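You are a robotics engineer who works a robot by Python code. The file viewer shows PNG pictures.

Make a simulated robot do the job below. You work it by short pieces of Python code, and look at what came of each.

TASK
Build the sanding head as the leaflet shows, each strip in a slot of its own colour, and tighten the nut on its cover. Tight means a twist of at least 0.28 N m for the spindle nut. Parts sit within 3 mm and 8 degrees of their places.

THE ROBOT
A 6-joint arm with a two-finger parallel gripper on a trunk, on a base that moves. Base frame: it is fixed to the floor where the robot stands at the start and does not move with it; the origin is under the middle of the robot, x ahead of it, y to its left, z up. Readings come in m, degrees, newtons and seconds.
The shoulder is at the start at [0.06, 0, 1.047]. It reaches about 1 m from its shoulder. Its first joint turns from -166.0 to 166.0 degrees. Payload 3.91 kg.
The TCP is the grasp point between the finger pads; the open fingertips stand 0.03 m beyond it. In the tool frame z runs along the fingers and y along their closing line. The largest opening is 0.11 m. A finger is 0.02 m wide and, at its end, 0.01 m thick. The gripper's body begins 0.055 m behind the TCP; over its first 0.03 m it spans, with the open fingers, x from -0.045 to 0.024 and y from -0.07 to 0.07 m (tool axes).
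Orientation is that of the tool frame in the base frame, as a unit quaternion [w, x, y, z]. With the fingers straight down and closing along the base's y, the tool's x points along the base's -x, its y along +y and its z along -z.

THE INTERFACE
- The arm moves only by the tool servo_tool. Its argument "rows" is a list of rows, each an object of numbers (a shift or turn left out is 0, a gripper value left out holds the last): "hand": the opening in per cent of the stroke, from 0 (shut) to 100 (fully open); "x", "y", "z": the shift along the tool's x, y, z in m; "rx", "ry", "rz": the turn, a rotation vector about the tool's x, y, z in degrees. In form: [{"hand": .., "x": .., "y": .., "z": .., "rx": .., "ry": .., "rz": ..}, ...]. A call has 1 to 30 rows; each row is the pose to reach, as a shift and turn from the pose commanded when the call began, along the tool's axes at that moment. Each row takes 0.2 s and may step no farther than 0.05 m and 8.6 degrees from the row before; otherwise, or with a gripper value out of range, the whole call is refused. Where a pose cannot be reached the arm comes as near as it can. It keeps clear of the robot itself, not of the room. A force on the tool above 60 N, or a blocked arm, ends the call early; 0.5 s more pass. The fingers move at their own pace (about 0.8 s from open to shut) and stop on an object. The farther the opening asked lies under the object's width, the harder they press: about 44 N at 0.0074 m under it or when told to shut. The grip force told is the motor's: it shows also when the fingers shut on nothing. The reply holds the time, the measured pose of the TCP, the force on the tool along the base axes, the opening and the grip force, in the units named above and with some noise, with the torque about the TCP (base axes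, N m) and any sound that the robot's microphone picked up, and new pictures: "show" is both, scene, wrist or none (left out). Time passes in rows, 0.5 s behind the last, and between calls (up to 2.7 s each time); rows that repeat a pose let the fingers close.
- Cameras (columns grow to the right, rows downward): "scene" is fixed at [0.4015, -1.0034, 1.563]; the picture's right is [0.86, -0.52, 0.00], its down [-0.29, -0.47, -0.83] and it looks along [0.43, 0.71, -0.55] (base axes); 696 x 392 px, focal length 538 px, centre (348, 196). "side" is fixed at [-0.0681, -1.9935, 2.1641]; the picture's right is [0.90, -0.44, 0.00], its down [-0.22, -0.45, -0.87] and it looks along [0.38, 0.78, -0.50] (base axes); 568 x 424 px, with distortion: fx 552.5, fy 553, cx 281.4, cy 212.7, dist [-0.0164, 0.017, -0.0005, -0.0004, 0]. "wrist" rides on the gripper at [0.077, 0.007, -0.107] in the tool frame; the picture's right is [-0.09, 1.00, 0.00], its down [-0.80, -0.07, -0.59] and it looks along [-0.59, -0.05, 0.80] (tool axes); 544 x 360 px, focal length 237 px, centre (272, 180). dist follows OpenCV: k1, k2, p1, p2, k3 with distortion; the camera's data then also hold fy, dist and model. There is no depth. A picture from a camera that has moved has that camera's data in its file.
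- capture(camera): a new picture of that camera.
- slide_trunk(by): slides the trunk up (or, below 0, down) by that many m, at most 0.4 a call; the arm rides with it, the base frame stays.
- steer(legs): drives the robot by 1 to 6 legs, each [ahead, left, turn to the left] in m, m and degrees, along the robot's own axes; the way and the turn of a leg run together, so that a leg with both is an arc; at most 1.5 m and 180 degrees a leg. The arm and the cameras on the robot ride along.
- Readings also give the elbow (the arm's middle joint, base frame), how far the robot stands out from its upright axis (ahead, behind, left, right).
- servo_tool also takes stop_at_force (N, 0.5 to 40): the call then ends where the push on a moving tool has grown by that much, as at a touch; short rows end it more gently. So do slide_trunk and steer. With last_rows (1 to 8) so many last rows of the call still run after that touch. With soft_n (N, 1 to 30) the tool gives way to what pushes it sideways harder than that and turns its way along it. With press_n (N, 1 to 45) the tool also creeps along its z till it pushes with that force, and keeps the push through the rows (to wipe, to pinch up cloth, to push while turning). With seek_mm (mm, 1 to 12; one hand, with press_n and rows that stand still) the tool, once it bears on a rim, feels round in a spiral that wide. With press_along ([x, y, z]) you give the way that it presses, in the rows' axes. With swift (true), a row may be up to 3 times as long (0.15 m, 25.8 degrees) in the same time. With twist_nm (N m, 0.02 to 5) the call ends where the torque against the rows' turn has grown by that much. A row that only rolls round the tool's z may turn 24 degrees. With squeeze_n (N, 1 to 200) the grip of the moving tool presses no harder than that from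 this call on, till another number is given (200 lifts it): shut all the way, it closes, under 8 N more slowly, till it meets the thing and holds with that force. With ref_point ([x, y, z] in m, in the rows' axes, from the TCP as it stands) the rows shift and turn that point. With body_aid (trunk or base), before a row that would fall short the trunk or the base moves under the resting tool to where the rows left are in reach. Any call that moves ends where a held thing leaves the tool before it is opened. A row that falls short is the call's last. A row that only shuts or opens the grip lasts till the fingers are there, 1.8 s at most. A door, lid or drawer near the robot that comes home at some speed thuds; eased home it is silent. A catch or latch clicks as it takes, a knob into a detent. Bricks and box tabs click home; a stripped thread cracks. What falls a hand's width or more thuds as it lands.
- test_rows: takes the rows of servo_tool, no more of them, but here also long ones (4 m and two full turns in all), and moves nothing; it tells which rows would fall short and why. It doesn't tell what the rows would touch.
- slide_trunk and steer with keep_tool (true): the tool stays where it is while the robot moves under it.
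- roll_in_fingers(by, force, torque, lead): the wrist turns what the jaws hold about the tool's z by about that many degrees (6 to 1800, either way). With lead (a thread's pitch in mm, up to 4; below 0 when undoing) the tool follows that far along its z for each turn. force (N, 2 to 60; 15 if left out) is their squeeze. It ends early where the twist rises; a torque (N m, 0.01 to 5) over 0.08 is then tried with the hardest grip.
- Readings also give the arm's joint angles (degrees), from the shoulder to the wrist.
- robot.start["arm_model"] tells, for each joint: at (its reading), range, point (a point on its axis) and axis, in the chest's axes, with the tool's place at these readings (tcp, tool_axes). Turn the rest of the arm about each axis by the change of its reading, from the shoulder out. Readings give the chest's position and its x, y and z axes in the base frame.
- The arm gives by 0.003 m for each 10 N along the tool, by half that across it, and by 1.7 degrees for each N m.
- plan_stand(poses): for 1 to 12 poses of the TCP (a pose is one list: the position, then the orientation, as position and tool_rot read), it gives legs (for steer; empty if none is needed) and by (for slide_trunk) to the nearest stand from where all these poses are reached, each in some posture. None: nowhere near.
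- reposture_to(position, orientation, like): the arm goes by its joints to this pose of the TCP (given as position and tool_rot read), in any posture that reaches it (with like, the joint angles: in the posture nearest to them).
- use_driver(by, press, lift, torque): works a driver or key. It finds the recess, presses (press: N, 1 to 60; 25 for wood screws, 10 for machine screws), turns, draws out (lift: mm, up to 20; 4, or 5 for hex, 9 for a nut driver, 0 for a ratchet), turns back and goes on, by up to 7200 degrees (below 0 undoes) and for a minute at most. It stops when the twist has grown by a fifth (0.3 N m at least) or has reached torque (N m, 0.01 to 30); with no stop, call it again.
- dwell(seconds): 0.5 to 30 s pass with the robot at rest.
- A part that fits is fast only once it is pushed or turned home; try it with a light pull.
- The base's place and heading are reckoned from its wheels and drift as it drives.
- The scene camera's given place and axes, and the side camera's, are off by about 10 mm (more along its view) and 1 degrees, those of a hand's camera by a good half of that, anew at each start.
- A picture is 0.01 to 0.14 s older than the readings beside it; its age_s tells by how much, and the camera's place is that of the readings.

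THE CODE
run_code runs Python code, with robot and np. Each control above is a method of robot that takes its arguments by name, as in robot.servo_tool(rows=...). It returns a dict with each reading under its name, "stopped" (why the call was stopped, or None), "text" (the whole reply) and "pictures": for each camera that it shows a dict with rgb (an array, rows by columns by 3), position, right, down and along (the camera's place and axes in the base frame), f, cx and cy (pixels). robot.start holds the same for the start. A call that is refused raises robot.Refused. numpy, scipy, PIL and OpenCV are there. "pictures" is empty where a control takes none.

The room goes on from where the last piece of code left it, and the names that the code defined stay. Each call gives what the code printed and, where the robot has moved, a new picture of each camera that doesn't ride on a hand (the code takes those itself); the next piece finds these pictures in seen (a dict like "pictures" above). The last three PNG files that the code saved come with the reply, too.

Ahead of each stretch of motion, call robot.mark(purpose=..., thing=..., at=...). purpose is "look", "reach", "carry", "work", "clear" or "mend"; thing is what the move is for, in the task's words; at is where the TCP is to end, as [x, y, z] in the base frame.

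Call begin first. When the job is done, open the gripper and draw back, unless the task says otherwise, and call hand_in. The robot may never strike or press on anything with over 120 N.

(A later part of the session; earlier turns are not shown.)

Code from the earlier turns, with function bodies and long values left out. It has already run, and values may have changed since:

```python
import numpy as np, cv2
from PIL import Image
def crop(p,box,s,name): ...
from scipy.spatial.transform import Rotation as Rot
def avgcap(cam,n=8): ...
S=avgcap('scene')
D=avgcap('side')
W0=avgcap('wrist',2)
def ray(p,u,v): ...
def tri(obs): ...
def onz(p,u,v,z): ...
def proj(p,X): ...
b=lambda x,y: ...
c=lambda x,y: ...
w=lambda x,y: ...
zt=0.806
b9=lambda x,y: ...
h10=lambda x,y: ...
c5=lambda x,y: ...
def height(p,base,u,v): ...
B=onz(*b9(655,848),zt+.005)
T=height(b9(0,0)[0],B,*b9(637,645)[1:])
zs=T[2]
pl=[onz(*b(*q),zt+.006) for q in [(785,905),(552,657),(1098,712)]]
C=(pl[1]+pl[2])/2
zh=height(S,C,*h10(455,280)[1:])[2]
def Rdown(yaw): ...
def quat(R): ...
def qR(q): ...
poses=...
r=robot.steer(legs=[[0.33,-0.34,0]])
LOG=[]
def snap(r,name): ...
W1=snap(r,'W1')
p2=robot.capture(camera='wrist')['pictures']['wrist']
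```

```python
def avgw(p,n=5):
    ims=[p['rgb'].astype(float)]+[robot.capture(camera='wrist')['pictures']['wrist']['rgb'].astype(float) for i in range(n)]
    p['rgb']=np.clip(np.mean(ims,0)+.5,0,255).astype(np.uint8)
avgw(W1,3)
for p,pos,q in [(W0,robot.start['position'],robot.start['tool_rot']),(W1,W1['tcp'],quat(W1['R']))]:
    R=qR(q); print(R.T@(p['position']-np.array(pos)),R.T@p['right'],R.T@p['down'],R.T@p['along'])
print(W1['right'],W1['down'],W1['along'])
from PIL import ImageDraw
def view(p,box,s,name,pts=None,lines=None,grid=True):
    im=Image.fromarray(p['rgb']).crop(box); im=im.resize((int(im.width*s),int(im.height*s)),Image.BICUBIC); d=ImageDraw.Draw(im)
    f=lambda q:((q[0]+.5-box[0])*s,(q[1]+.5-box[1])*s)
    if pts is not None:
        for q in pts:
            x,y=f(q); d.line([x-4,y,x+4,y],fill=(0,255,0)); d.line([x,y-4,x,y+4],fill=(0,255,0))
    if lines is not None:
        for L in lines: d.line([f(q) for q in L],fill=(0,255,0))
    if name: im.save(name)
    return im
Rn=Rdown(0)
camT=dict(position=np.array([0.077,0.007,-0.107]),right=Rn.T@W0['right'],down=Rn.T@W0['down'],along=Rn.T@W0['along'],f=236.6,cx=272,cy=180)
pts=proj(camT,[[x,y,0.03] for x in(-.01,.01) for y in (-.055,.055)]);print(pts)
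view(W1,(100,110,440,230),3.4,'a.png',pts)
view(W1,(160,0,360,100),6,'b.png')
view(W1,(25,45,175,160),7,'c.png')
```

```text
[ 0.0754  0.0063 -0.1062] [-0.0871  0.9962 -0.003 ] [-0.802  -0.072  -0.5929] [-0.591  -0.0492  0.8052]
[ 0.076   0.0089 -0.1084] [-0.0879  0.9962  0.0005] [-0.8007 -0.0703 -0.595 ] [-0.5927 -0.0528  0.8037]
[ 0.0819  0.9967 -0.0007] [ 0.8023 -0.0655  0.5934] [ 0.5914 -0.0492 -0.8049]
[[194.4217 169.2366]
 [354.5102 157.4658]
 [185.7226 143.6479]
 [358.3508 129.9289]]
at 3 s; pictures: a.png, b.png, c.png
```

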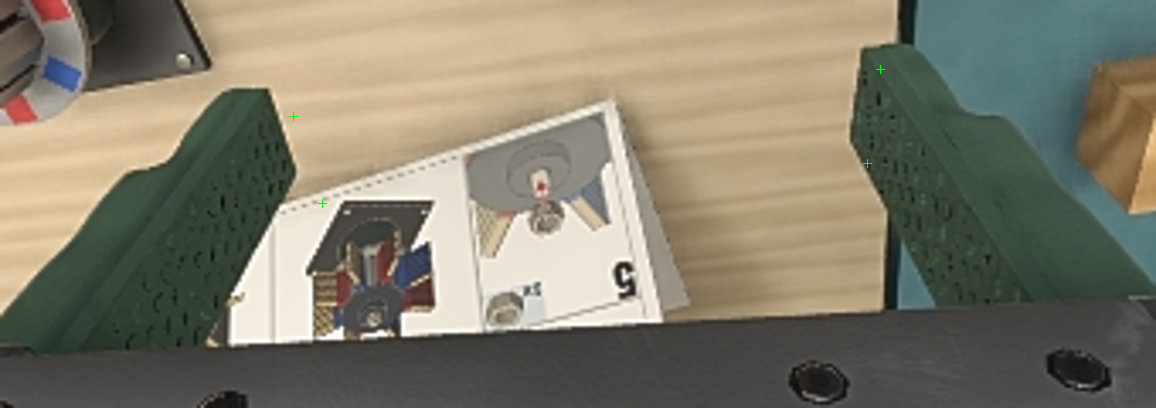

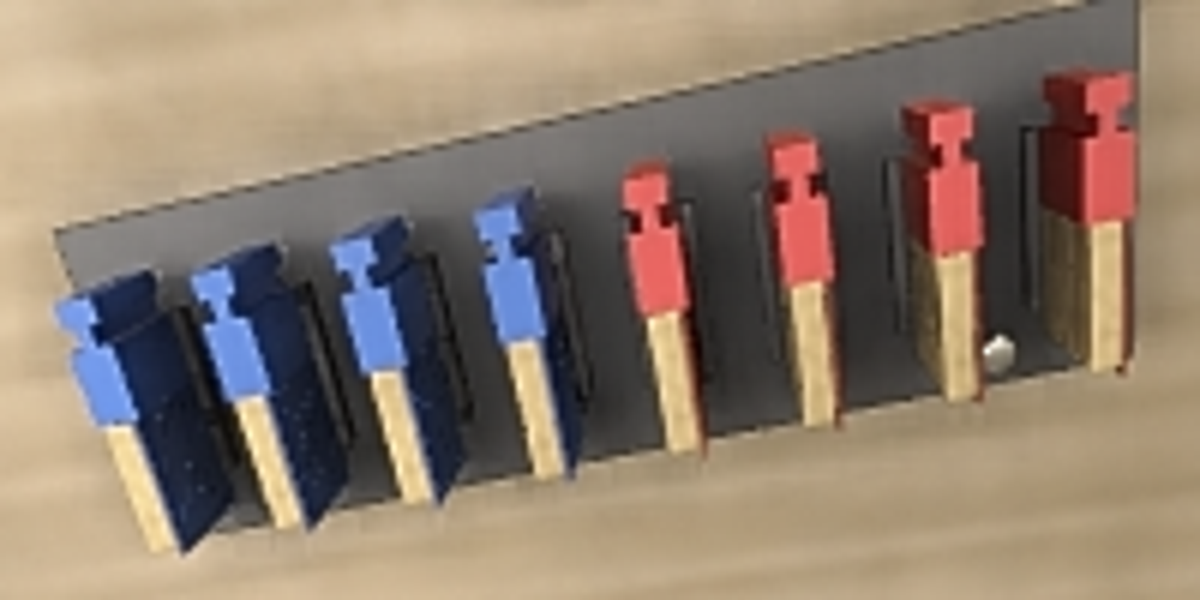

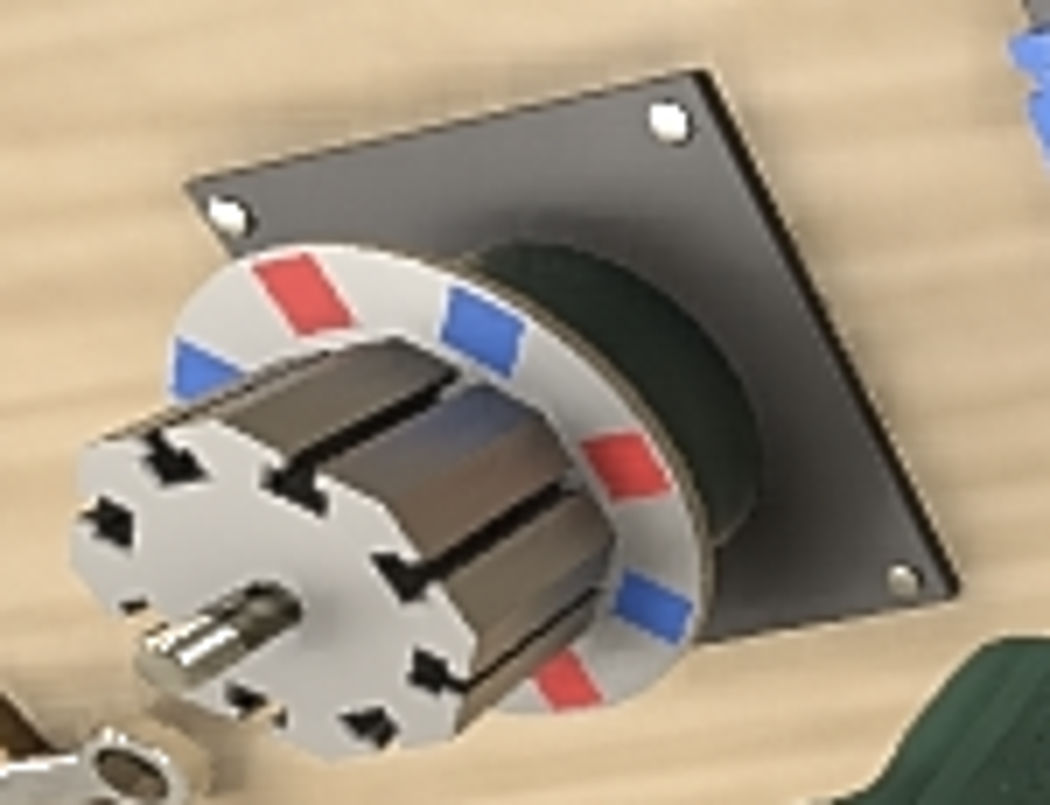

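```python
from scipy.optimize import least_squares
from scipy import ndimage as ndi
def orth(M):
    U,_,V=np.linalg.svd(M); return U@V
def camR(p): return orth(np.c_[p['right'],p['down'],p['along']])
MR=Rn.T@camR(W0); Mt=np.array([0.077,0.007,-0.107])
def toolpose(p):
    R=camR(p)@MR.T; return np.array(p['position'])-R@Mt,R
def camtool(cal):
    R=MR@Rot.from_rotvec(cal[3:6]).as_matrix()
    return dict(position=Mt+cal[:3],right=R[:,0],down=R[:,1],along=R[:,2],f=236.6,cx=271.5,cy=179.5)
def wc(p,cal=None):
    c=camtool(CAL if cal is None else cal); t,R=toolpose(p)
    return dict(position=t+R@c['position'],right=R@c['right'],down=R@c['down'],along=R@c['along'],f=236.6,cx=271.5,cy=179.5,rgb=p['rgb'])
fpx=np.array([(296,173),(850,140),(268,89),(862,47)])/3.4+[100-.5,110-.5]
f3=np.array([[x,y,0.03] for x in(-.01,.01) for y in (-.055,.055)])
def res(c): return np.r_[(proj(camtool(c),f3)-fpx).ravel()/0.7,c[:3]/0.005,c[3:]/0.008]
s=least_squares(res,np.zeros(6)); CAL=s.x; print(CAL,s.fun)
c1=wc(W1); print(toolpose(W1),toolpose(W0))
for q in [(1108,175),(954,210),(806,240),(659,272),(513,298),(374,331),(237,358),(105,386)]:
    print(onz(c1,160+q[0]/6-.5,q[1]/6-.5,0.871))
print([onz(c1,160+q[0]/6-.5,q[1]/6-.5,0.871) for q in [(645,178),(648,207),(653,232),(665,313),(683,451),(630,233),(678,227),(623,180),(668,175)]])
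print(onz(c1,25+272/7-.5,45+605/7-.5,0.946))
```

```text
[-0.0044  0.0031 -0.0006 -0.0039  0.0033 -0.0095] [ 0.8722  1.6385 -0.4317  0.4712 -0.3568 -0.9188  0.0231 -0.9502 -0.8765
  0.6247 -0.1222 -0.4919  0.4175 -1.1929]
(array([ 0.7339, -0.0585,  1.1948]), array([[-1.    , -0.0052, -0.0018],
       [-0.0052,  1.    ,  0.0002],
       [ 0.0018,  0.0002, -1.    ]])) (array([0.4046, 0.289 , 1.194 ]), array([[-1.,  0.,  0.],
       [-0.,  1.,  0.],
       [ 0., -0., -1.]]))
[0.7003 0.0591 0.871 ]
[0.7052 0.02   0.871 ]
[ 0.7092 -0.0185  0.871 ]
[ 0.7138 -0.0576  0.871 ]
[ 0.717  -0.0972  0.871 ]
[ 0.7222 -0.1361  0.871 ]
[ 0.7261 -0.175   0.871 ]
[ 0.7304 -0.2135  0.871 ]
[array([ 0.6924, -0.0596,  0.871 ]), array([ 0.6988, -0.0593,  0.871 ]), array([ 0.7045, -0.0585,  0.871 ]), array([ 0.7235, -0.0568,  0.871 ]), array([ 0.7588, -0.0543,  0.871 ]), array([ 0.7043, -0.0645,  0.871 ]), array([ 0.7038, -0.0519,  0.871 ]), array([ 0.6924, -0.0653,  0.871 ]), array([ 0.6922, -0.0536,  0.871 ])]
[ 0.8033 -0.4015  0.946 ]
at 3 s; pictures: none, as the robot has not moved
```

```python
def px(box,s): return lambda x,y:np.array([box[0]+x/s-.5,box[1]+y/s-.5])
s5=px((190,180),5); s9=px((200,185),9); s10=px((310,235),10); d4=px((200,150),4); w0=px((0,150),5); w1b=px((160,0),6); w1c=px((25,45),7); w2=px((0,0),2)
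OBS={ 'nut':dict(S=s5(357,687),D=d4(237,480),W0=w0(230,149),W1=w2(235,12)),
'pl2':dict(S=s5(552,657),D=d4(309,478),W0=w0(275,248),W1=w1c(692,70)),
'pl1':dict(S=s5(785,903),D=d4(390,548),W0=w0(37,292),W1=w1c(183,186)),
'sc2':dict(S=s5(581,655),W0=w0(263,272),W1=w1c(671,121)),
'sc1':dict(S=s5(788,867),W0=w0(62,303),W1=w1c(230,215)),
'rack1':dict(S=s9(642,930),D=d4(256,434),W0=w0(413,213),W1=w1b(54,232)),
'rack3':dict(S=s9(48,296),D=d4(121,307),W0=w0(965,125)),
'r-174':dict(S=s10(219,653),D=d4(365,446),W0=w0(72,402),W1=w1c(304,294)),
'b141':dict(S=s10(168,507),D=d4(359,425),W0=w0(157,412),W1=w1c(483,331)),
'r96':dict(W0=w0(236,455),W1=w1c(626,466)),
'sptop':dict(S=s10(455,128),W1=w1c(165,668)),
'spbase':dict(S=s10(455,279),W0=w0(48,570),W1=w1c(272,605)),
'sl141':dict(S=s10(275,260),W0=w0(48,528),W1=w1c(293,492)),
'tip7':dict(S=s9(872,540),W1=w1b(163,552)),
'tip3':dict(S=s9(540,246),W1=w1b(683,451)),
'tip0':dict(S=s9(327,48),W1=w1b(1105,370)),
'j0':dict(S=s9(203,90),W0=w0(917,283),W1=w1b(1105,220)),
'j7':dict(S=s9(738,595),W1=w1b(118,426)),
}
def pert(p,d):
    R=camR(p)@Rot.from_rotvec(d[3:6]).as_matrix(); q=dict(p); q.update(position=p['position']+d[:3],right=R[:,0],down=R[:,1],along=R[:,2],cx=p['cx']-.5,cy=p['cy']-.5); return q
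def shift(c,d):
    Rz=Rot.from_euler('z',d[2]).as_matrix(); q=dict(c); q.update(position=Rz@c['position']+[d[0],d[1],0],right=Rz@c['right'],down=Rz@c['down'],along=Rz@c['along']); return q
def BA(OBS,WS):
    names=list(OBS)
    def cams(x):
        C=dict(S=pert(S,x[6:12]),D=pert(D,x[12:18]),W0=shift(wc(W0,x[:6]),x[18:21]))
        for k,p in WS.items(): C[k]=wc(p,x[:6])
        return C
    x0=np.r_[CAL,np.zeros(15)]; C=cams(x0)
    X0=np.array([tri([(C[k],*v) for k,v in OBS[n].items() if k!='D'])[0] for n in names])
    def res(x):
        C=cams(x); X=x[21:].reshape(-1,3)
        out=[(proj(camtool(x[:6]),f3)-fpx).ravel()/0.8,x[:3]/0.004,x[3:6]/0.007,x[6:9]/.01,x[9:12]/.012,x[12:15]/.01,x[15:18]/.012,x[18:21]/[.005,.005,.006]]
        for n,Xi in zip(names,X):
            for k,v in OBS[n].items(): out.append((proj(C[k],Xi)[0]-v)/0.4)
        return np.concatenate(out)
    s=least_squares(res,np.r_[x0,X0.ravel()],loss='soft_l1')
    return s,dict(zip(names,s.x[21:].reshape(-1,3))),cams(s.x)
s,X,C=BA(OBS,dict(W1=W1))
print(s.x[:21],np.std(s.fun))
for k,v in X.items(): print(k,v)
print(np.linalg.norm(X['j0']-X['j7'])/7)
```

```text
[-0.0044  0.0033 -0.0005 -0.0041  0.002  -0.0093  0.0002 -0.002   0.0058
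  0.0177  0.0056 -0.0037 -0.0013 -0.0011  0.0013 -0.0011 -0.0044  0.0027
  0.0072 -0.0015 -0.0024] 0.6669402486946026
nut [ 0.6457 -0.2995  0.8293]
pl2 [ 0.7155 -0.3226  0.8261]
pl1 [ 0.7318 -0.4693  0.8289]
sc2 [ 0.7253 -0.3304  0.8318]
sc1 [ 0.7392 -0.4586  0.8315]
rack1 [ 0.6963 -0.2328  0.8264]
rack3 [0.6632 0.0729 0.827 ]
r-174 [ 0.746  -0.3928  0.9001]
b141 [ 0.7571 -0.3552  0.8999]
r96 [ 0.7914 -0.3356  0.901 ]
sptop [ 0.797  -0.3869  0.9926]
spbase [ 0.7974 -0.3881  0.9605]
sl141 [ 0.7724 -0.3678  0.9602]
tip7 [ 0.7713 -0.2044  0.8875]
tip3 [ 0.7551 -0.0543  0.8864]
tip0 [0.7431 0.0586 0.8875]
j0 [0.7081 0.0543 0.8893]
j7 [ 0.7372 -0.2069  0.8875]
0.03753637785223655
at 3 s; pictures: none, as the robot has not moved
```

```python
from scipy.interpolate import CubicSpline, PchipInterpolator
CUR=W1
CMD=[*toolpose(W1)]
def yawof(R): return float(np.degrees(np.arctan2(-R[1,0],-R[0,0])))
YAW=yawof(CMD[1]); HAND=100.
def rows_from(ps,Rs,hands=None,base=None):
    p0,R0=base or CMD; rows=[]
    for i,(p,R) in enumerate(zip(ps,Rs)):
        d=R0.T@(np.array(p)-p0); rv=Rot.from_matrix(R0.T@R).as_rotvec(degrees=True)
        row=dict(x=d[0],y=d[1],z=d[2],rx=rv[0],ry=rv[1],rz=rv[2])
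        if hands is not None and hands[i] is not None: row['hand']=hands[i]
        rows.append({k:float(v) for k,v in row.items()})
    return rows
def run(ps,Rs,hands=None,name='',quiet=False,**kw):
    global CUR,CMD
    r=robot.servo_tool(rows=rows_from(ps,Rs,hands),show='wrist',**kw)
    CUR=snap(r,name); t,R=toolpose(CUR)
    CMD=[np.array(ps[-1],float),Rs[-1]]
    print(name,'t',r['t'],'stop',r['stopped'],'pos',t,'err',(t-CMD[0])*1000,Rot.from_matrix(R@CMD[1].T).as_rotvec(degrees=True).round(2),'read',r['position'],'F',r['wrist_force'],'T',r['torque'],'w',r['gripper_width'],r['grip_force'],'j',r['joint angles'],r.get('sound',''))
    ex={k:v for k,v in r.items() if k not in robot.start}
    if ex: print(ex)
    if r['stopped'] or 'press_n' in kw or 'soft_n' in kw: CMD=[t,R]
    return r
def path(way,yaw1,rad=0.04,step=0.04,dyaw=8.0,yr=(0,1),nmin=2):
    # rounded polyline from CMD through way, eased; yaw runs over the part yr of the time
    P=[CMD[0]]+[np.array(w,float) for w in way]; Q=[P[0]]
    for i in range(1,len(P)-1):
        a,b_=P[i-1]-P[i],P[i+1]-P[i]; la,lb=np.linalg.norm(a),np.linalg.norm(b_)
        A=P[i]+a/la*min(rad,la/2); B=P[i]+b_/lb*min(rad,lb/2)
        Q+=[(1-t)**2*A+2*t*(1-t)*P[i]+t*t*B for t in np.linspace(0,1,12)]
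    Q=np.array(Q+[P[-1]]); sl=np.r_[0,np.cumsum(np.linalg.norm(np.diff(Q,axis=0),axis=1)+1e-12)]
    def ease(t,a):
        t=np.clip(t,0,1); v=1/(1-a); return np.where(t<a,v*t*t/(2*a),np.where(t>1-a,1-v*(1-t)**2/(2*a),v*(t-a/2)))
    for n in range(nmin,60):
        t=np.arange(n+1)/n; s_=ease(t,.3)*sl[-1]; y=YAW+(yaw1-YAW)*ease((t-yr[0])/(yr[1]-yr[0]),.12)
        if np.diff(s_).max()<=step and np.abs(np.diff(y)).max()<=dyaw: break
    ps=np.array([np.interp(s_,sl,Q[:,k]) for k in range(3)]).T[1:]
    return list(ps),[Rdown(v) for v in y[1:]]
tgt=[0.7145,-0.0583,0.96]
robot.mark(purpose='reach',thing='red strip',at=[0.7145,-0.0583,0.89])
ps,Rs=path([tgt],6.3); n=len(ps)
r=run(ps,Rs,list(np.linspace(100,23,n+1)[1:]),'pre3'); YAW=6.3
W2=CUR; avgw(W2,3)
Image.fromarray(W2['rgb']).resize((1088,720),Image.BICUBIC).save('a.png')
view(W2,(200,60,350,170),7,'b.png')
```

```text
pre3 t 5.8 stop None pos [ 0.7129 -0.0615  0.9601] err [-1.5869 -3.1632  0.0545] [-0.2   0.11 -0.35] read [0.7129, -0.0622, 0.9615] F [-0.2, 0.3, -0.1] T [-0.01, -0.02, 0.01] w 0.0256 0.2 j [-50.2, 32.0, 0.0, 98.4, -0.1, 49.8, 44.5] 
{"joints allow a turn about the tool's z of": [120.0, -210.0]}
at 6 s; pictures: scene, side, a.png, b.png
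```

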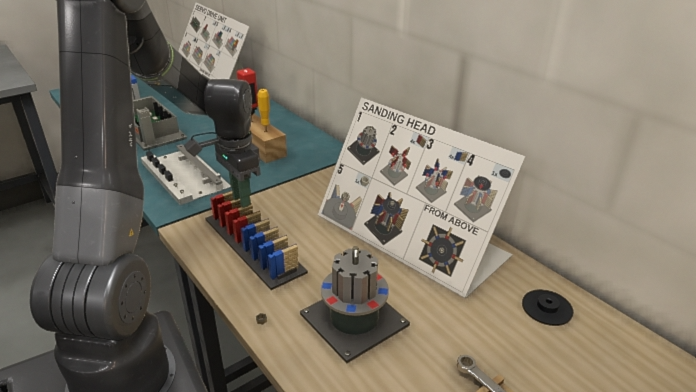

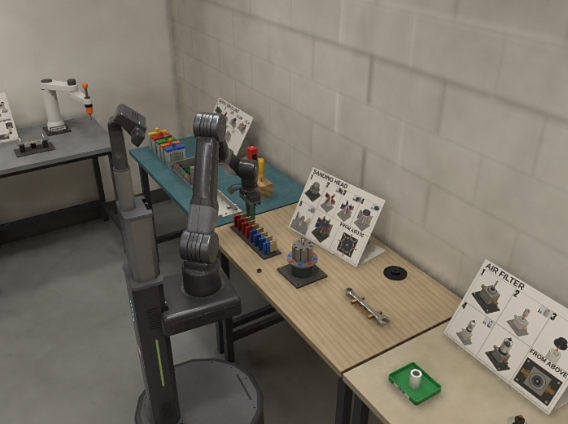

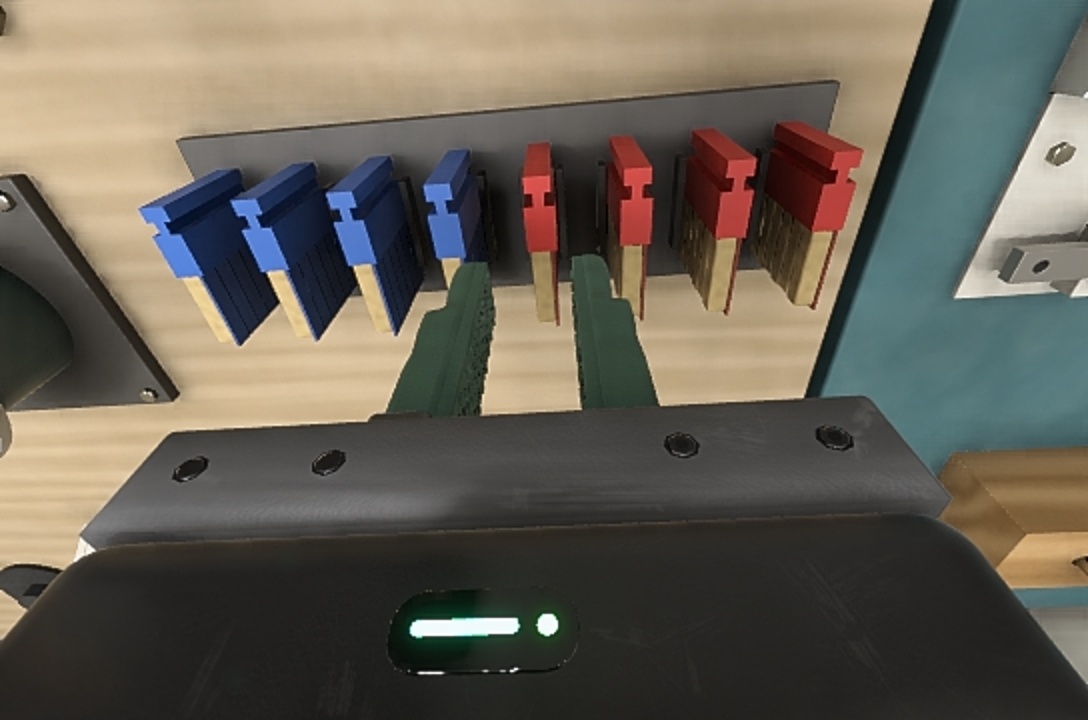

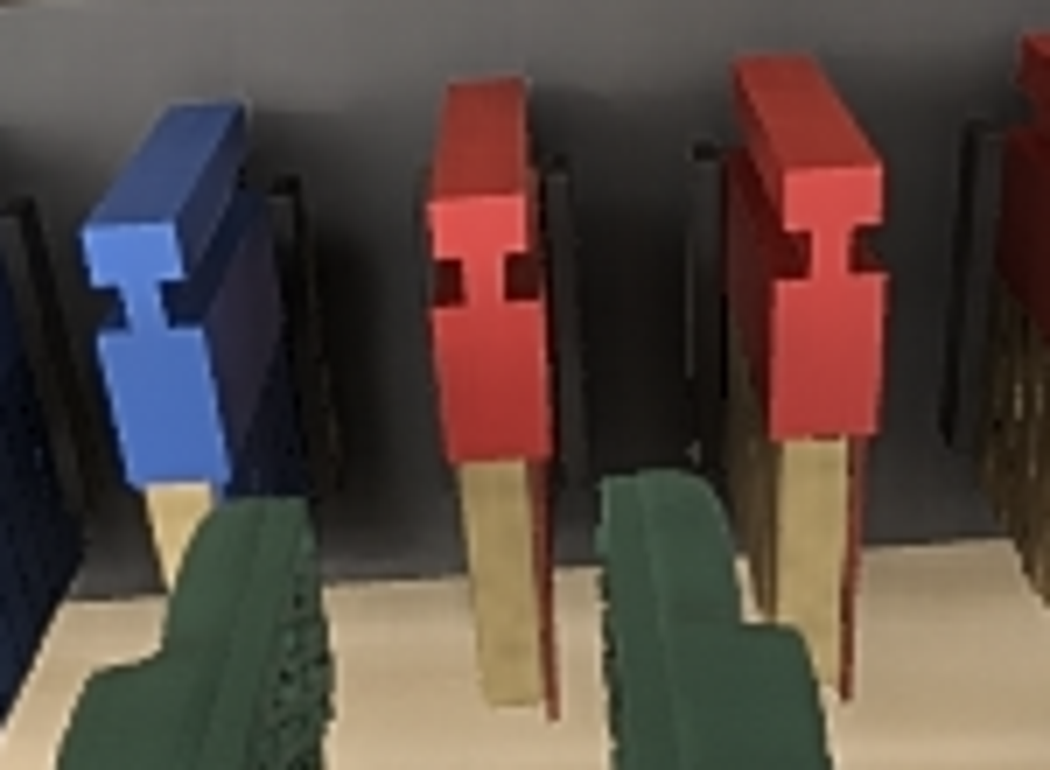

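```python
AM=robot.start['arm_model']
def fk(j):
    t=np.array(AM['tcp']); R=np.array(AM['tool_axes']).T
    for i in range(6,-1,-1):
        ax=np.array(AM['axis'][i]); 
        if np.linalg.norm(ax)<.5: continue
        Q=Rot.from_rotvec(ax/np.linalg.norm(ax)*np.radians(j[i]-AM['at'][i])).as_matrix(); pt=np.array(AM['point'][i])
        t=pt+Q@(t-pt); R=Q@R
    return t,R
for p in (W1,W2):
    t,R=fk(p['r']['joint angles']); tt,RR=toolpose(p)
    print(tt-t,p['tcp']-t,Rot.from_matrix(RR@R.T).as_rotvec(degrees=True),p['r']['chest position'],p['r']['chest axes'],p['r']['robot x, y, heading'],p['r']['elbow'])
print(r['text'])
view(W2,(60,55,260,180),6,'a.png');view(W2,(250,30,450,170),6,'b.png')
```

```text
[ 0.3309 -0.3451  1.0458] [ 0.3299 -0.347   1.0443] [-0.0348  0.1267  0.2892] [0.3304, -0.3507, 1.047] [[1.0, 0.0065, -0.0005], [-0.0065, 1.0, -0.0008], [0.0005, 0.0008, 1.0]] [0.3292, -0.3508, 0.1] [0.4473, -0.2836, 1.4719]
[ 0.3301 -0.3465  1.0447] [ 0.3301 -0.3472  1.0461] [-0.0452  0.0593  0.167 ] [0.3304, -0.3506, 1.047] [[1.0, 0.0065, -0.0005], [-0.0065, 1.0, -0.001], [0.0005, 0.001, 1.0]] [0.3292, -0.3509, 0.1] [0.508, -0.2072, 1.4399]
t: 5.8
position: [0.7129, -0.0622, 0.9615]
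tool_rot: [-0.001, -0.053, 0.999, -0.003]
wrist_force: [-0.2, 0.3, -0.1]
torque: [-0.01, -0.02, 0.01]
gripper_width: 0.0256
grip_force: 0.2
joint angles: [-50.2, 32.0, 0.0, 98.4, -0.1, 49.8, 44.5]
elbow: [0.508, -0.2072, 1.4399]
joints allow a turn about the tool's z of: [120.0, -210.0]
trunk travel left (down, up): [-0.462, 0.078]
robot x, y, heading: [0.3292, -0.3509, 0.1]
stands out: [0.434, 0.28, 0.389, 0.28]
chest position: [0.3304, -0.3506, 1.047]
chest axes: [[1.0, 0.0065, -0.0005], [-0.0065, 1.0, -0.001], [0.0005, 0.001, 1.0]]
at 6 s; pictures: a.png, b.png
```

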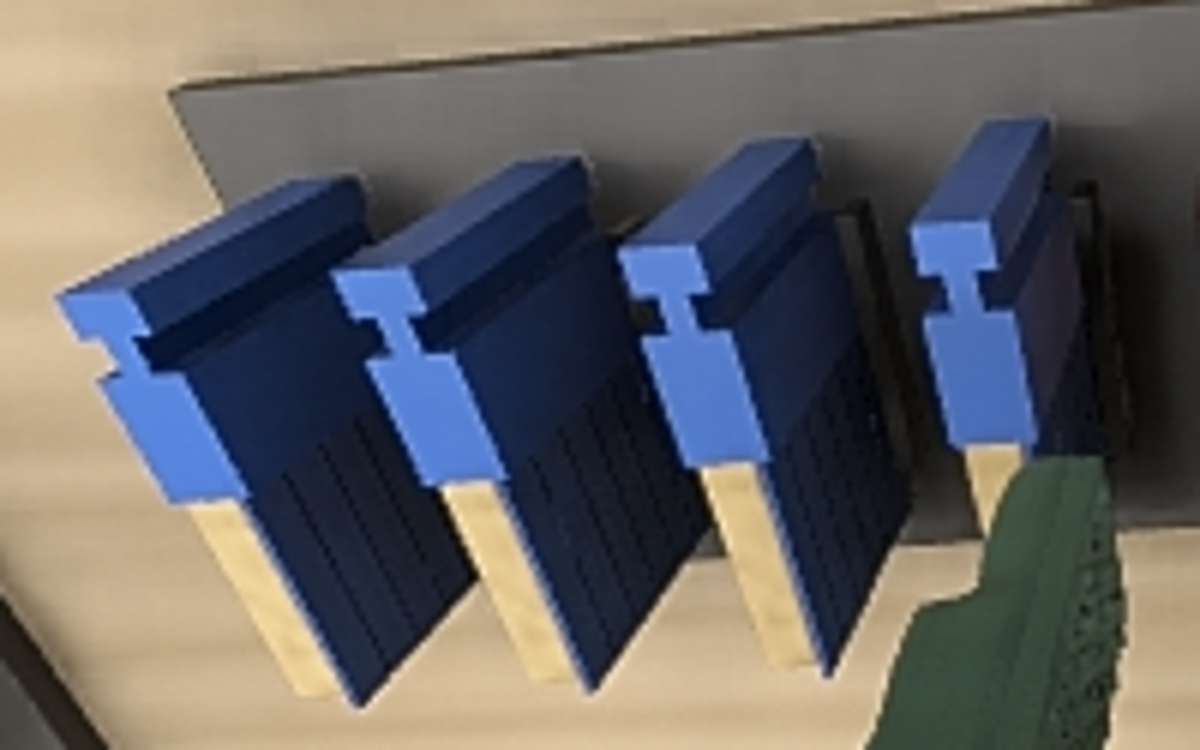

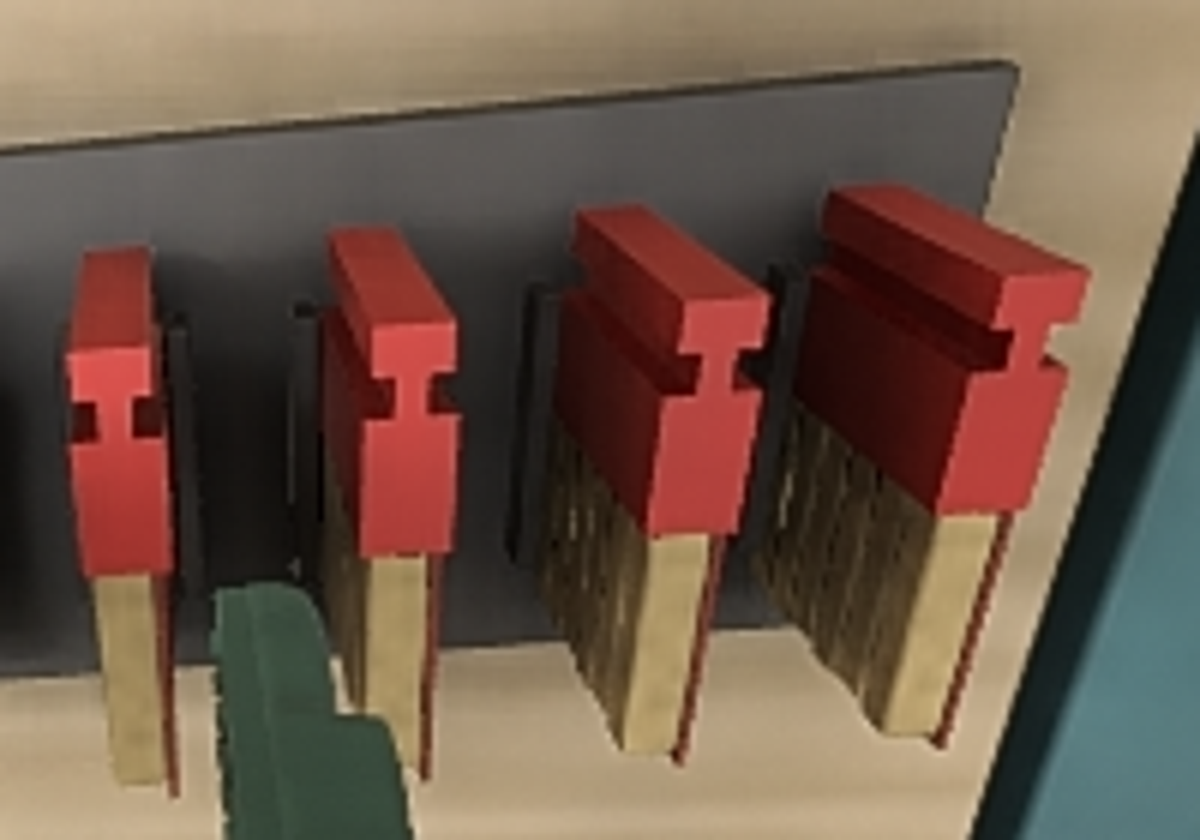

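```python
def prep(p):
    if '_co' not in p or p['_id'] is not p['rgb']:
        p['_co']=[ndi.spline_filter(p['rgb'][:,:,k].astype(float),3) for k in range(3)]; p['_id']=p['rgb']
    return p['_co']
def measure(p,uv,nrm,rng,thr=8):
    co=prep(p); ts=np.arange(-rng-.5,rng+.51,.1); tan=np.c_[-nrm[:,1],nrm[:,0]]; prof=0
    for o in (-.5,0,.5):
        Q=uv[:,None,:]+ts[None,:,None]*nrm[:,None,:]+o*tan[:,None,:]
        prof=prof+np.stack([ndi.map_coordinates(c,[Q[...,1],Q[...,0]],order=3,prefilter=False,mode='nearest') for c in co],-1)/3
    g=np.linalg.norm(prof[:,10:]-prof[:,:-10],axis=-1); tt=ts[5:-5]
    ismax=np.zeros_like(g,bool); ismax[:,1:-1]=(g[:,1:-1]>=g[:,:-2])&(g[:,1:-1]>=g[:,2:])
    sc=np.where(ismax,g*np.exp(-.5*(tt/rng)**2),0); k=sc.argmax(1); gm=g[np.arange(len(k)),k]
    ok=(sc.max(1)>0)&(gm>thr)&(uv[:,0]>2)&(uv[:,1]>2)&(uv[:,0]<p['rgb'].shape[1]-3)&(uv[:,1]<p['rgb'].shape[0]-3)
    return uv+tt[k][:,None]*nrm,ok
def edgefit(x0,segfun,prior,rngs=(3,2,1.2,1.0),sig=0.35,spacing=1.3,margin=1.0,thr=8):
    # segfun(x)-> list of (pic, cam, A(n,3), B(n,3), vis) ; vis(X,uv)->bool or None
    x=np.array(x0,float)
    for rng in rngs:
        data=[]
        for p,cam,A,B,vis in segfun(x):
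            a,b_=proj(cam,A),proj(cam,B); L=np.linalg.norm(b_-a,axis=1); I=[];T=[]
            for i,l in enumerate(L):
                if l<1.5 or l>900: continue
                m=int(max(l-2*margin,0)/spacing)+1
                T+=list(.5+(np.arange(m)-(m-1)/2)*spacing/l); I+=[i]*m
            I=np.array(I,int);T=np.array(T)[:,None]; X=A[I]*(1-T)+B[I]*T; uv=proj(cam,X)
            d=(b_-a)[I]/L[I,None]; nr=np.c_[-d[:,1],d[:,0]]
            m,ok=measure(p,uv,nr,rng,thr)
            if vis is not None: ok&=vis(X,uv)
            data.append((I[ok],T[ok],m[ok],nr[ok]))
        def er(x):
            return np.concatenate([((proj(cam,A[I]*(1-T)+B[I]*T)-m)*nr).sum(1) for (p,cam,A,B,vis),(I,T,m,nr) in zip(segfun(x),data)])
        def res(x):
            e=er(x)/sig; k=max(rng/1.2,1)
            return np.r_[np.sign(e)*k*np.sqrt(np.log1p((e/k)**2)),prior(x)]
        s=least_squares(res,x,x_scale='jac',max_nfev=25); x=s.x
    e=er(x); 
    try: sd=np.sqrt(np.diag(np.linalg.inv(s.jac.T@s.jac)))
    except: sd=None
    return x,sd,dict(n=len(e),mad=float(np.median(np.abs(e))*1.48),data=data)
def Rv(v): return Rot.from_rotvec(v).as_matrix()
def camat(t,R,cal):
    c=camtool(cal); return dict(position=t+R@c['position'],right=R@c['right'],down=R@c['down'],along=R@c['along'],f=236.6,cx=271.5,cy=179.5)
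def outline(dm):
    a,b_,c_,wb,wn,wd=dm[:6]
    return np.array([(0,-wb/2),(0,wb/2),(a,wb/2),(a,wn/2),(b_,wn/2),(b_,wd/2),(c_,wd/2),(c_,-wd/2),(b_,-wd/2),(b_,-wn/2),(a,-wn/2),(a,-wb/2)])
def stripsegs(dm):
    # origin: middle of the top edge of the foot's back face; x outward, z up
    o=np.c_[outline(dm),np.zeros(12)]; H=dm[6]; dn=np.array([0,0,-H])
    A=np.r_[o,[o[0],o[1],o[0]+dn]]; B=np.r_[np.roll(o,-1,0),[o[0]+dn,o[1]+dn,o[1]+dn]]
    return A,B
FKT=np.array([0.3303,-0.3478,1.0455]); FKR=Rv(np.radians([0,0,0.2]))
def fkpose(p):
    t,R=fk(p['r']['joint angles']); return FKT+np.array([0.001,0,0])+FKR@t,FKR@R
print(fkpose(W1)[0],toolpose(W1)[0],fkpose(W2)[0],toolpose(W2)[0])
dm0=np.array([.006,.0115,.030,.0105,.0045,.012,.06])
u=np.array([np.cos(.11),np.sin(.11),0])
st0=np.array([np.r_[(X['j0']+(X['j7']-X['j0'])*i/7-.03*u)[:2],.11] for i in range(8)])
CAL=s.x[:6].copy()
c2=camat(*fkpose(W2),CAL)
def racksegs(dm,st,z):
    A,B=stripsegs(dm); AA=[];BB=[]
    for q in st:
        R=Rv([0,0,q[2]]); t=np.r_[q[:2],z]; AA.append(A@R.T+t);BB.append(B@R.T+t)
    return np.concatenate(AA),np.concatenate(BB)
def segl(cam,A,B): return [list(z) for z in zip(proj(cam,A),proj(cam,B))]
view(W2,(60,50,450,180),3,'a.png',lines=segl(c2,*racksegs(dm0,st0,.8875)))
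```

```text
[ 0.7333 -0.0597  1.1945] [ 0.7339 -0.0585  1.1948] [ 0.7131 -0.0614  0.9609] [ 0.7129 -0.0615  0.9601]
at 6 s; pictures: a.png
```

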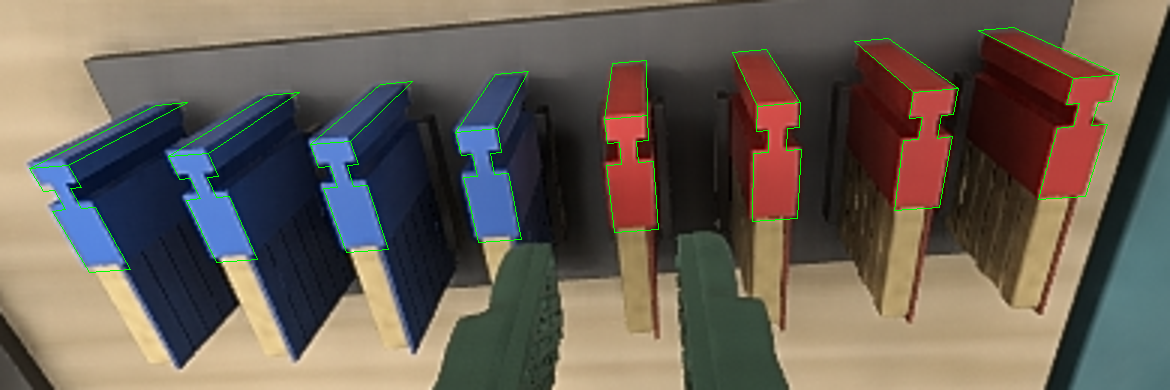

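```python
fpx2=np.array([px((200,60),7)(*q) for q in [(306,498),(602,478)]]); f32=np.array([[.01,-.0127,.03],[.01,.0127,.03]])
def fing(cal): return np.r_[(proj(camtool(cal),f3)-fpx).ravel()/0.9,(proj(camtool(cal),f32)-fpx2).ravel()/0.7]
def dpose(p,d):
    t,R=fkpose(p); return t+d[:3],Rv(d[3:6])@R
def segfun(x):
    A,B=racksegs(x[18:25],x[26:].reshape(8,3),x[25])
    return [(W1,camat(*dpose(W1,x[6:12]),x[:6]),A,B,None),(W2,camat(*dpose(W2,x[12:18]),x[:6]),A,B,None)]
PS=np.array([.0007]*3+[.002]*3)
def prior(x): return np.r_[fing(x[:6]),x[:3]/.004,x[3:6]/.007,x[6:12]/PS,x[12:18]/PS,(x[26:].reshape(8,3)[:,2]-.11)/.05]
x,sd,info=edgefit(np.r_[CAL,np.zeros(12),dm0,.8875,st0.ravel()],segfun,prior,rngs=(2.5,2,1.5,1.2,1.0))
print(info['n'],info['mad']); print('cal',x[:6],sd[:6]); print(x[6:18]); print('dm',x[18:26]*1000,sd[18:26]*1000); print(x[26:].reshape(8,3),np.degrees(x[26:].reshape(8,3)[:,2])); print(fing(x[:6]))
print(np.diff(x[26:].reshape(8,3),axis=0))
_,cam,A,B,_=segfun(x)[1]
view(W2,(60,50,450,180),3,'a.png',lines=segl(cam,A,B)); xr=x.copy()
```

```text
1471 0.15073823302218103
cal [-0.0051  0.0034 -0.0006  0.0005  0.0009 -0.0097] [0.0004 0.0005 0.0007 0.0017 0.0031 0.0034]
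[ 0.0003 -0.0001 -0.     -0.0005  0.0007  0.0005 -0.0003  0.0001  0.
  0.0002 -0.0003 -0.0004]
dm [  6.1589  11.3518  30.0597  10.2288   4.2624  12.2826  55.0835 885.4531] [0.0595 0.0686 0.1361 0.0617 0.0745 0.0644 0.3814 1.5406]
[[ 0.6784  0.0515  0.1054]
 [ 0.6823  0.014   0.1037]
 [ 0.6863 -0.0237  0.099 ]
 [ 0.6903 -0.0614  0.1067]
 [ 0.6942 -0.0992  0.1031]
 [ 0.6982 -0.1369  0.1032]
 [ 0.7022 -0.1747  0.106 ]
 [ 0.7062 -0.2123  0.1096]] [6.0373 5.9391 5.6749 6.1155 5.9068 5.9128 6.0723 6.2806]
[ 0.7472  1.5274  0.0437  0.5615 -0.2084 -0.5433  0.347  -0.6804  1.0212
 -0.2007 -1.6119 -0.2332]
[[ 0.0039 -0.0376 -0.0017]
 [ 0.004  -0.0377 -0.0046]
 [ 0.004  -0.0377  0.0077]
 [ 0.0039 -0.0378 -0.0036]
 [ 0.004  -0.0377  0.0001]
 [ 0.004  -0.0378  0.0028]
 [ 0.004  -0.0376  0.0036]]
at 6 s; pictures: a.png
```

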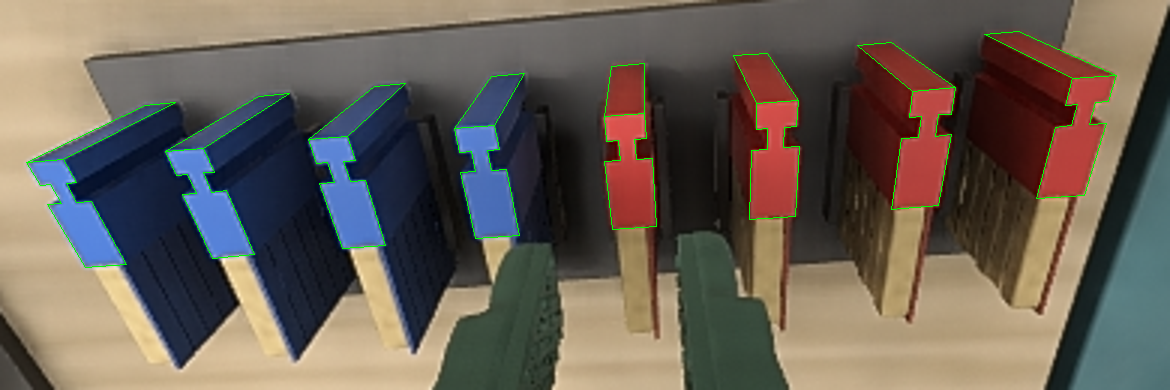

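```python
CAL=xr[:6].copy(); DM=xr[18:25].copy(); ZS=xr[25]; ST=xr[26:].reshape(8,3).copy()
GX=0.0235; GZ=0.006
def grasp_of(i,yaw=6.0): return np.r_[ST[i,:2]+GX*np.array([np.cos(np.radians(yaw)),np.sin(np.radians(yaw))]),ZS+GZ]
CMD=[*dpose(W2,xr[12:18])]; YAW=yawof(CMD[1]); print(CMD,YAW)
g=grasp_of(3); robot.mark(purpose='reach',thing='red strip',at=g.tolist())
ps,Rs=path([g+[0,0,.035],g],6.0,step=.025,yr=(0,.5))
r=run(ps+[g],Rs+[Rs[-1]],[None]*len(ps)+[0],'grip3'); YAW=6.0
W3=CUR; avgw(W3,3); print(fkpose(W3)[0]-g)
Image.fromarray(W3['rgb']).resize((1088,720),Image.BICUBIC).save('a.png')
view(W3,(200,70,350,210),6,'b.png')
```

```text
[array([ 0.7129, -0.0613,  0.9609]), array([[-0.9946, -0.1038, -0.0005],
       [-0.1038,  0.9946, -0.0026],
       [ 0.0008, -0.0025, -1.    ]])] 5.955492242696562
grip3 t 8.1 stop None pos [ 0.7153 -0.0576  0.8912] err [ 1.5888  1.2851 -0.2717] [0.18 0.02 0.61] read [0.7149, -0.0603, 0.892] F [0.4, 0.3, 0.8] T [0.0, 0.0, 0.03] w 0.011 44.4 j [-50.2, 40.2, 0.0, 100.3, 0.0, 39.3, 44.0] 
{"joints allow a turn about the tool's z of": [120.0, -210.0]}
[0.0018 0.0008 0.0007]
at 8 s; pictures: scene, side, a.png, b.png
```

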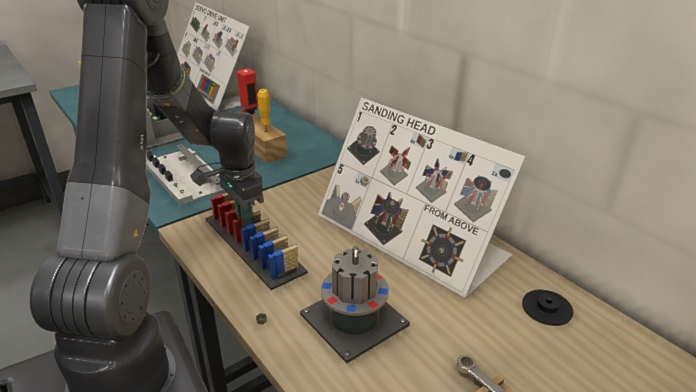

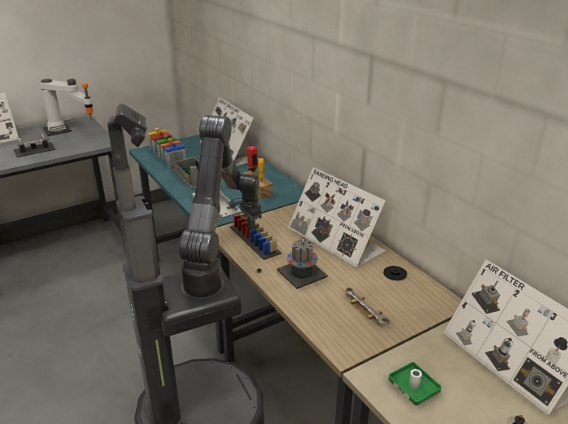

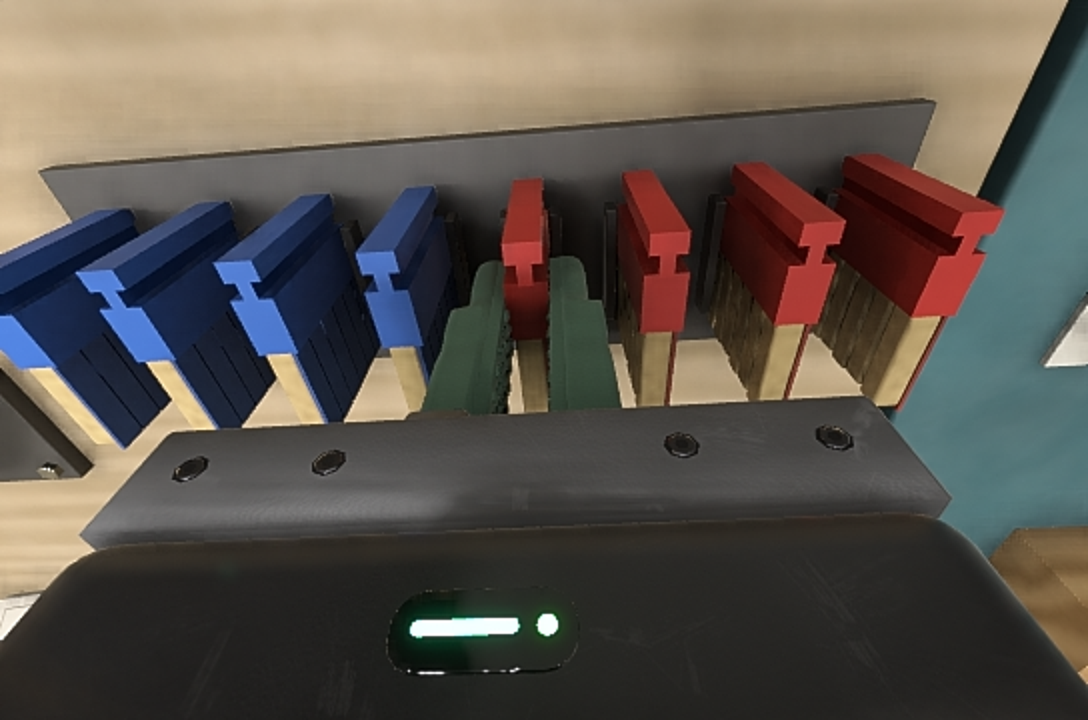

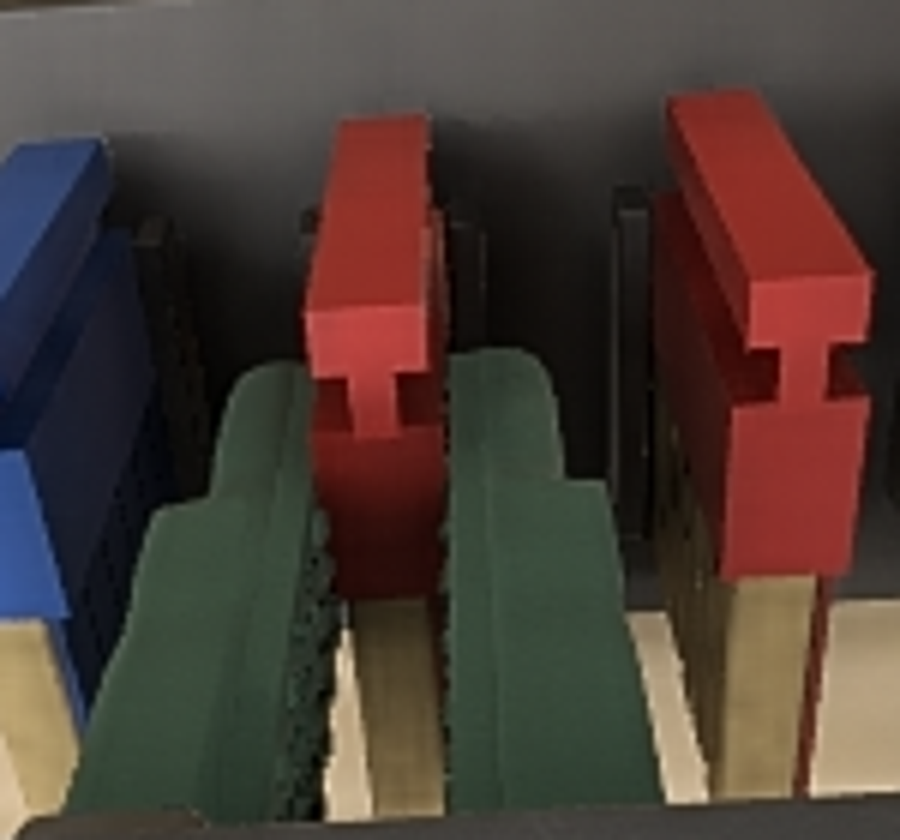

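```python
oth=[0,1,2,4,5,6,7]
def heldpose(h):
    # strip frame in tool frame
    return np.array([GX,0,GZ])+h[:3],Rv(h[3:6])@np.diag([-1.,1,-1])
def heldsegs(h,dm):
    t,R=heldpose(h); A,B=stripsegs(dm); k=[0,1,2,3,6,9,10,11,12,13,14,5,7]; return A[k]@R.T+t,B[k]@R.T+t
def segfun(x):
    st=x[26:50].reshape(8,3); A,B=racksegs(x[18:25],st,x[25]); A3,B3=racksegs(x[18:25],st[oth],x[25])
    return [(W1,camat(*dpose(W1,x[6:12]),x[:6]),A,B,None),(W2,camat(*dpose(W2,x[12:18]),x[:6]),A,B,None),(W3,camat(*dpose(W3,x[50:56]),x[:6]),A3,B3,None),(W3,camtool(x[:6]),*heldsegs(x[56:62],x[18:25]),None)]
HS=np.array([.003,.0002,.003,.003,.02,.004])
def prior(x): return np.r_[fing(x[:6]),x[:3]/.004,x[3:6]/.007,x[6:12]/PS,x[12:18]/PS,x[50:56]/PS,x[56:62]/HS,(x[26:50].reshape(8,3)[:,2]-.105)/.05]
x,sd,info=edgefit(np.r_[xr,np.zeros(6),.001,0,0,0,0,0],segfun,prior,rngs=(2.5,2,1.5,1.2,1.0))
print(info['n'],info['mad']); print('cal',x[:6],sd[:6]); print(x[6:18]); print('dm',x[18:26]*1000,sd[18:26]*1000); print(x[26:50].reshape(8,3)); print(fing(x[:6])); print(x[50:56],x[56:62],sd[56:62])
print('moved',dpose(W3,x[50:56])[0]-dpose(W2,x[12:18])[0],'cmd',g-dpose(W2,xr[12:18])[0], yawof(dpose(W3,x[50:56])[1]),yawof(dpose(W2,x[12:18])[1]))
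xr3=x.copy()
_,cam,A,B,_=segfun(x)[3]
view(W3,(200,70,350,210),6,'b.png',lines=segl(cam,A,B))
# hub model: hp = cx,cy,ztop,yaw, apothem, r_in, r_out, slot width, neck width, depth to flange, mark r0,r1,w
def hubsegs(hp,marks=True,ks=range(8)):
    cx,cy,z,yaw,ap,r0,r1,ws,wn,dz,m0,m1,mw=hp[:13]; e=ap*np.tan(np.pi/8)
    o=np.array([(ap,-e),(ap,-wn/2),(r1,-wn/2),(r1,-ws/2),(r0,-ws/2),(r0,ws/2),(r1,ws/2),(r1,wn/2),(ap,wn/2),(ap,e)]); o=np.c_[o,np.zeros(10)]
    A,B=o[:-1],o[1:]
    if marks:
        m=np.array([(m0,-mw/2,-dz),(m1,-mw/2,-dz),(m1,mw/2,-dz),(m0,mw/2,-dz)]); A=np.r_[A,m];B=np.r_[B,np.roll(m,-1,0)]
    AA=[];BB=[]
    for k in ks:
        a=yaw+k*np.pi/4; R=np.array([[np.cos(a),-np.sin(a),0],[np.sin(a),np.cos(a),0],[0,0,1]]); AA.append(A@R.T+[cx,cy,z]);BB.append(B@R.T+[cx,cy,z])
    return np.concatenate(AA),np.concatenate(BB)
HP=np.array([0.798,-0.389,0.959,.105,.038,.0265,.0335,.0115,.005,.06,.046,.060,.013])
c1=camat(*dpose(W1,x[6:12]),x[:6])
view(W1,(25,45,175,160),7,'c.png',lines=segl(c1,*hubsegs(HP)))
```

```text
3033 0.14810052453012298
cal [-0.005   0.0031 -0.0006  0.0002  0.0028 -0.0116] [0.0004 0.0003 0.0007 0.0013 0.0022 0.0025]
[ 0.0004  0.      0.     -0.0004  0.0008  0.0002 -0.0001  0.0003 -0.0002
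  0.0001  0.0004 -0.0006]
dm [  6.1231  11.4021  30.0221  10.2179   4.2342  12.2212  55.4058 885.0961] [0.035  0.0457 0.0977 0.0393 0.0406 0.044  0.2178 1.0634]
[[ 0.6783  0.0518  0.1056]
 [ 0.6823  0.0141  0.1063]
 [ 0.6864 -0.0236  0.1053]
 [ 0.6905 -0.0613  0.1095]
 [ 0.6945 -0.0991  0.1054]
 [ 0.6986 -0.1368  0.1063]
 [ 0.7026 -0.1746  0.1074]
 [ 0.7067 -0.2123  0.1103]]
[ 0.6841  1.3228  0.026   0.7323 -0.1974 -0.7859  0.4255 -0.476   1.1492
 -0.3024 -1.4624 -0.2023]
[-0.0002 -0.0003  0.0001 -0.0001 -0.0009  0.0004] [ 0.0016  0.      0.0007 -0.0003  0.0029  0.0024] [0.0004 0.0002 0.0008 0.0018 0.0022 0.0031]
moved [ 0.0022  0.0027 -0.0684] cmd [ 0.0008  0.0024 -0.0694] 6.4389775671705145 5.9427140400025085
at 8 s; pictures: b.png, c.png
```

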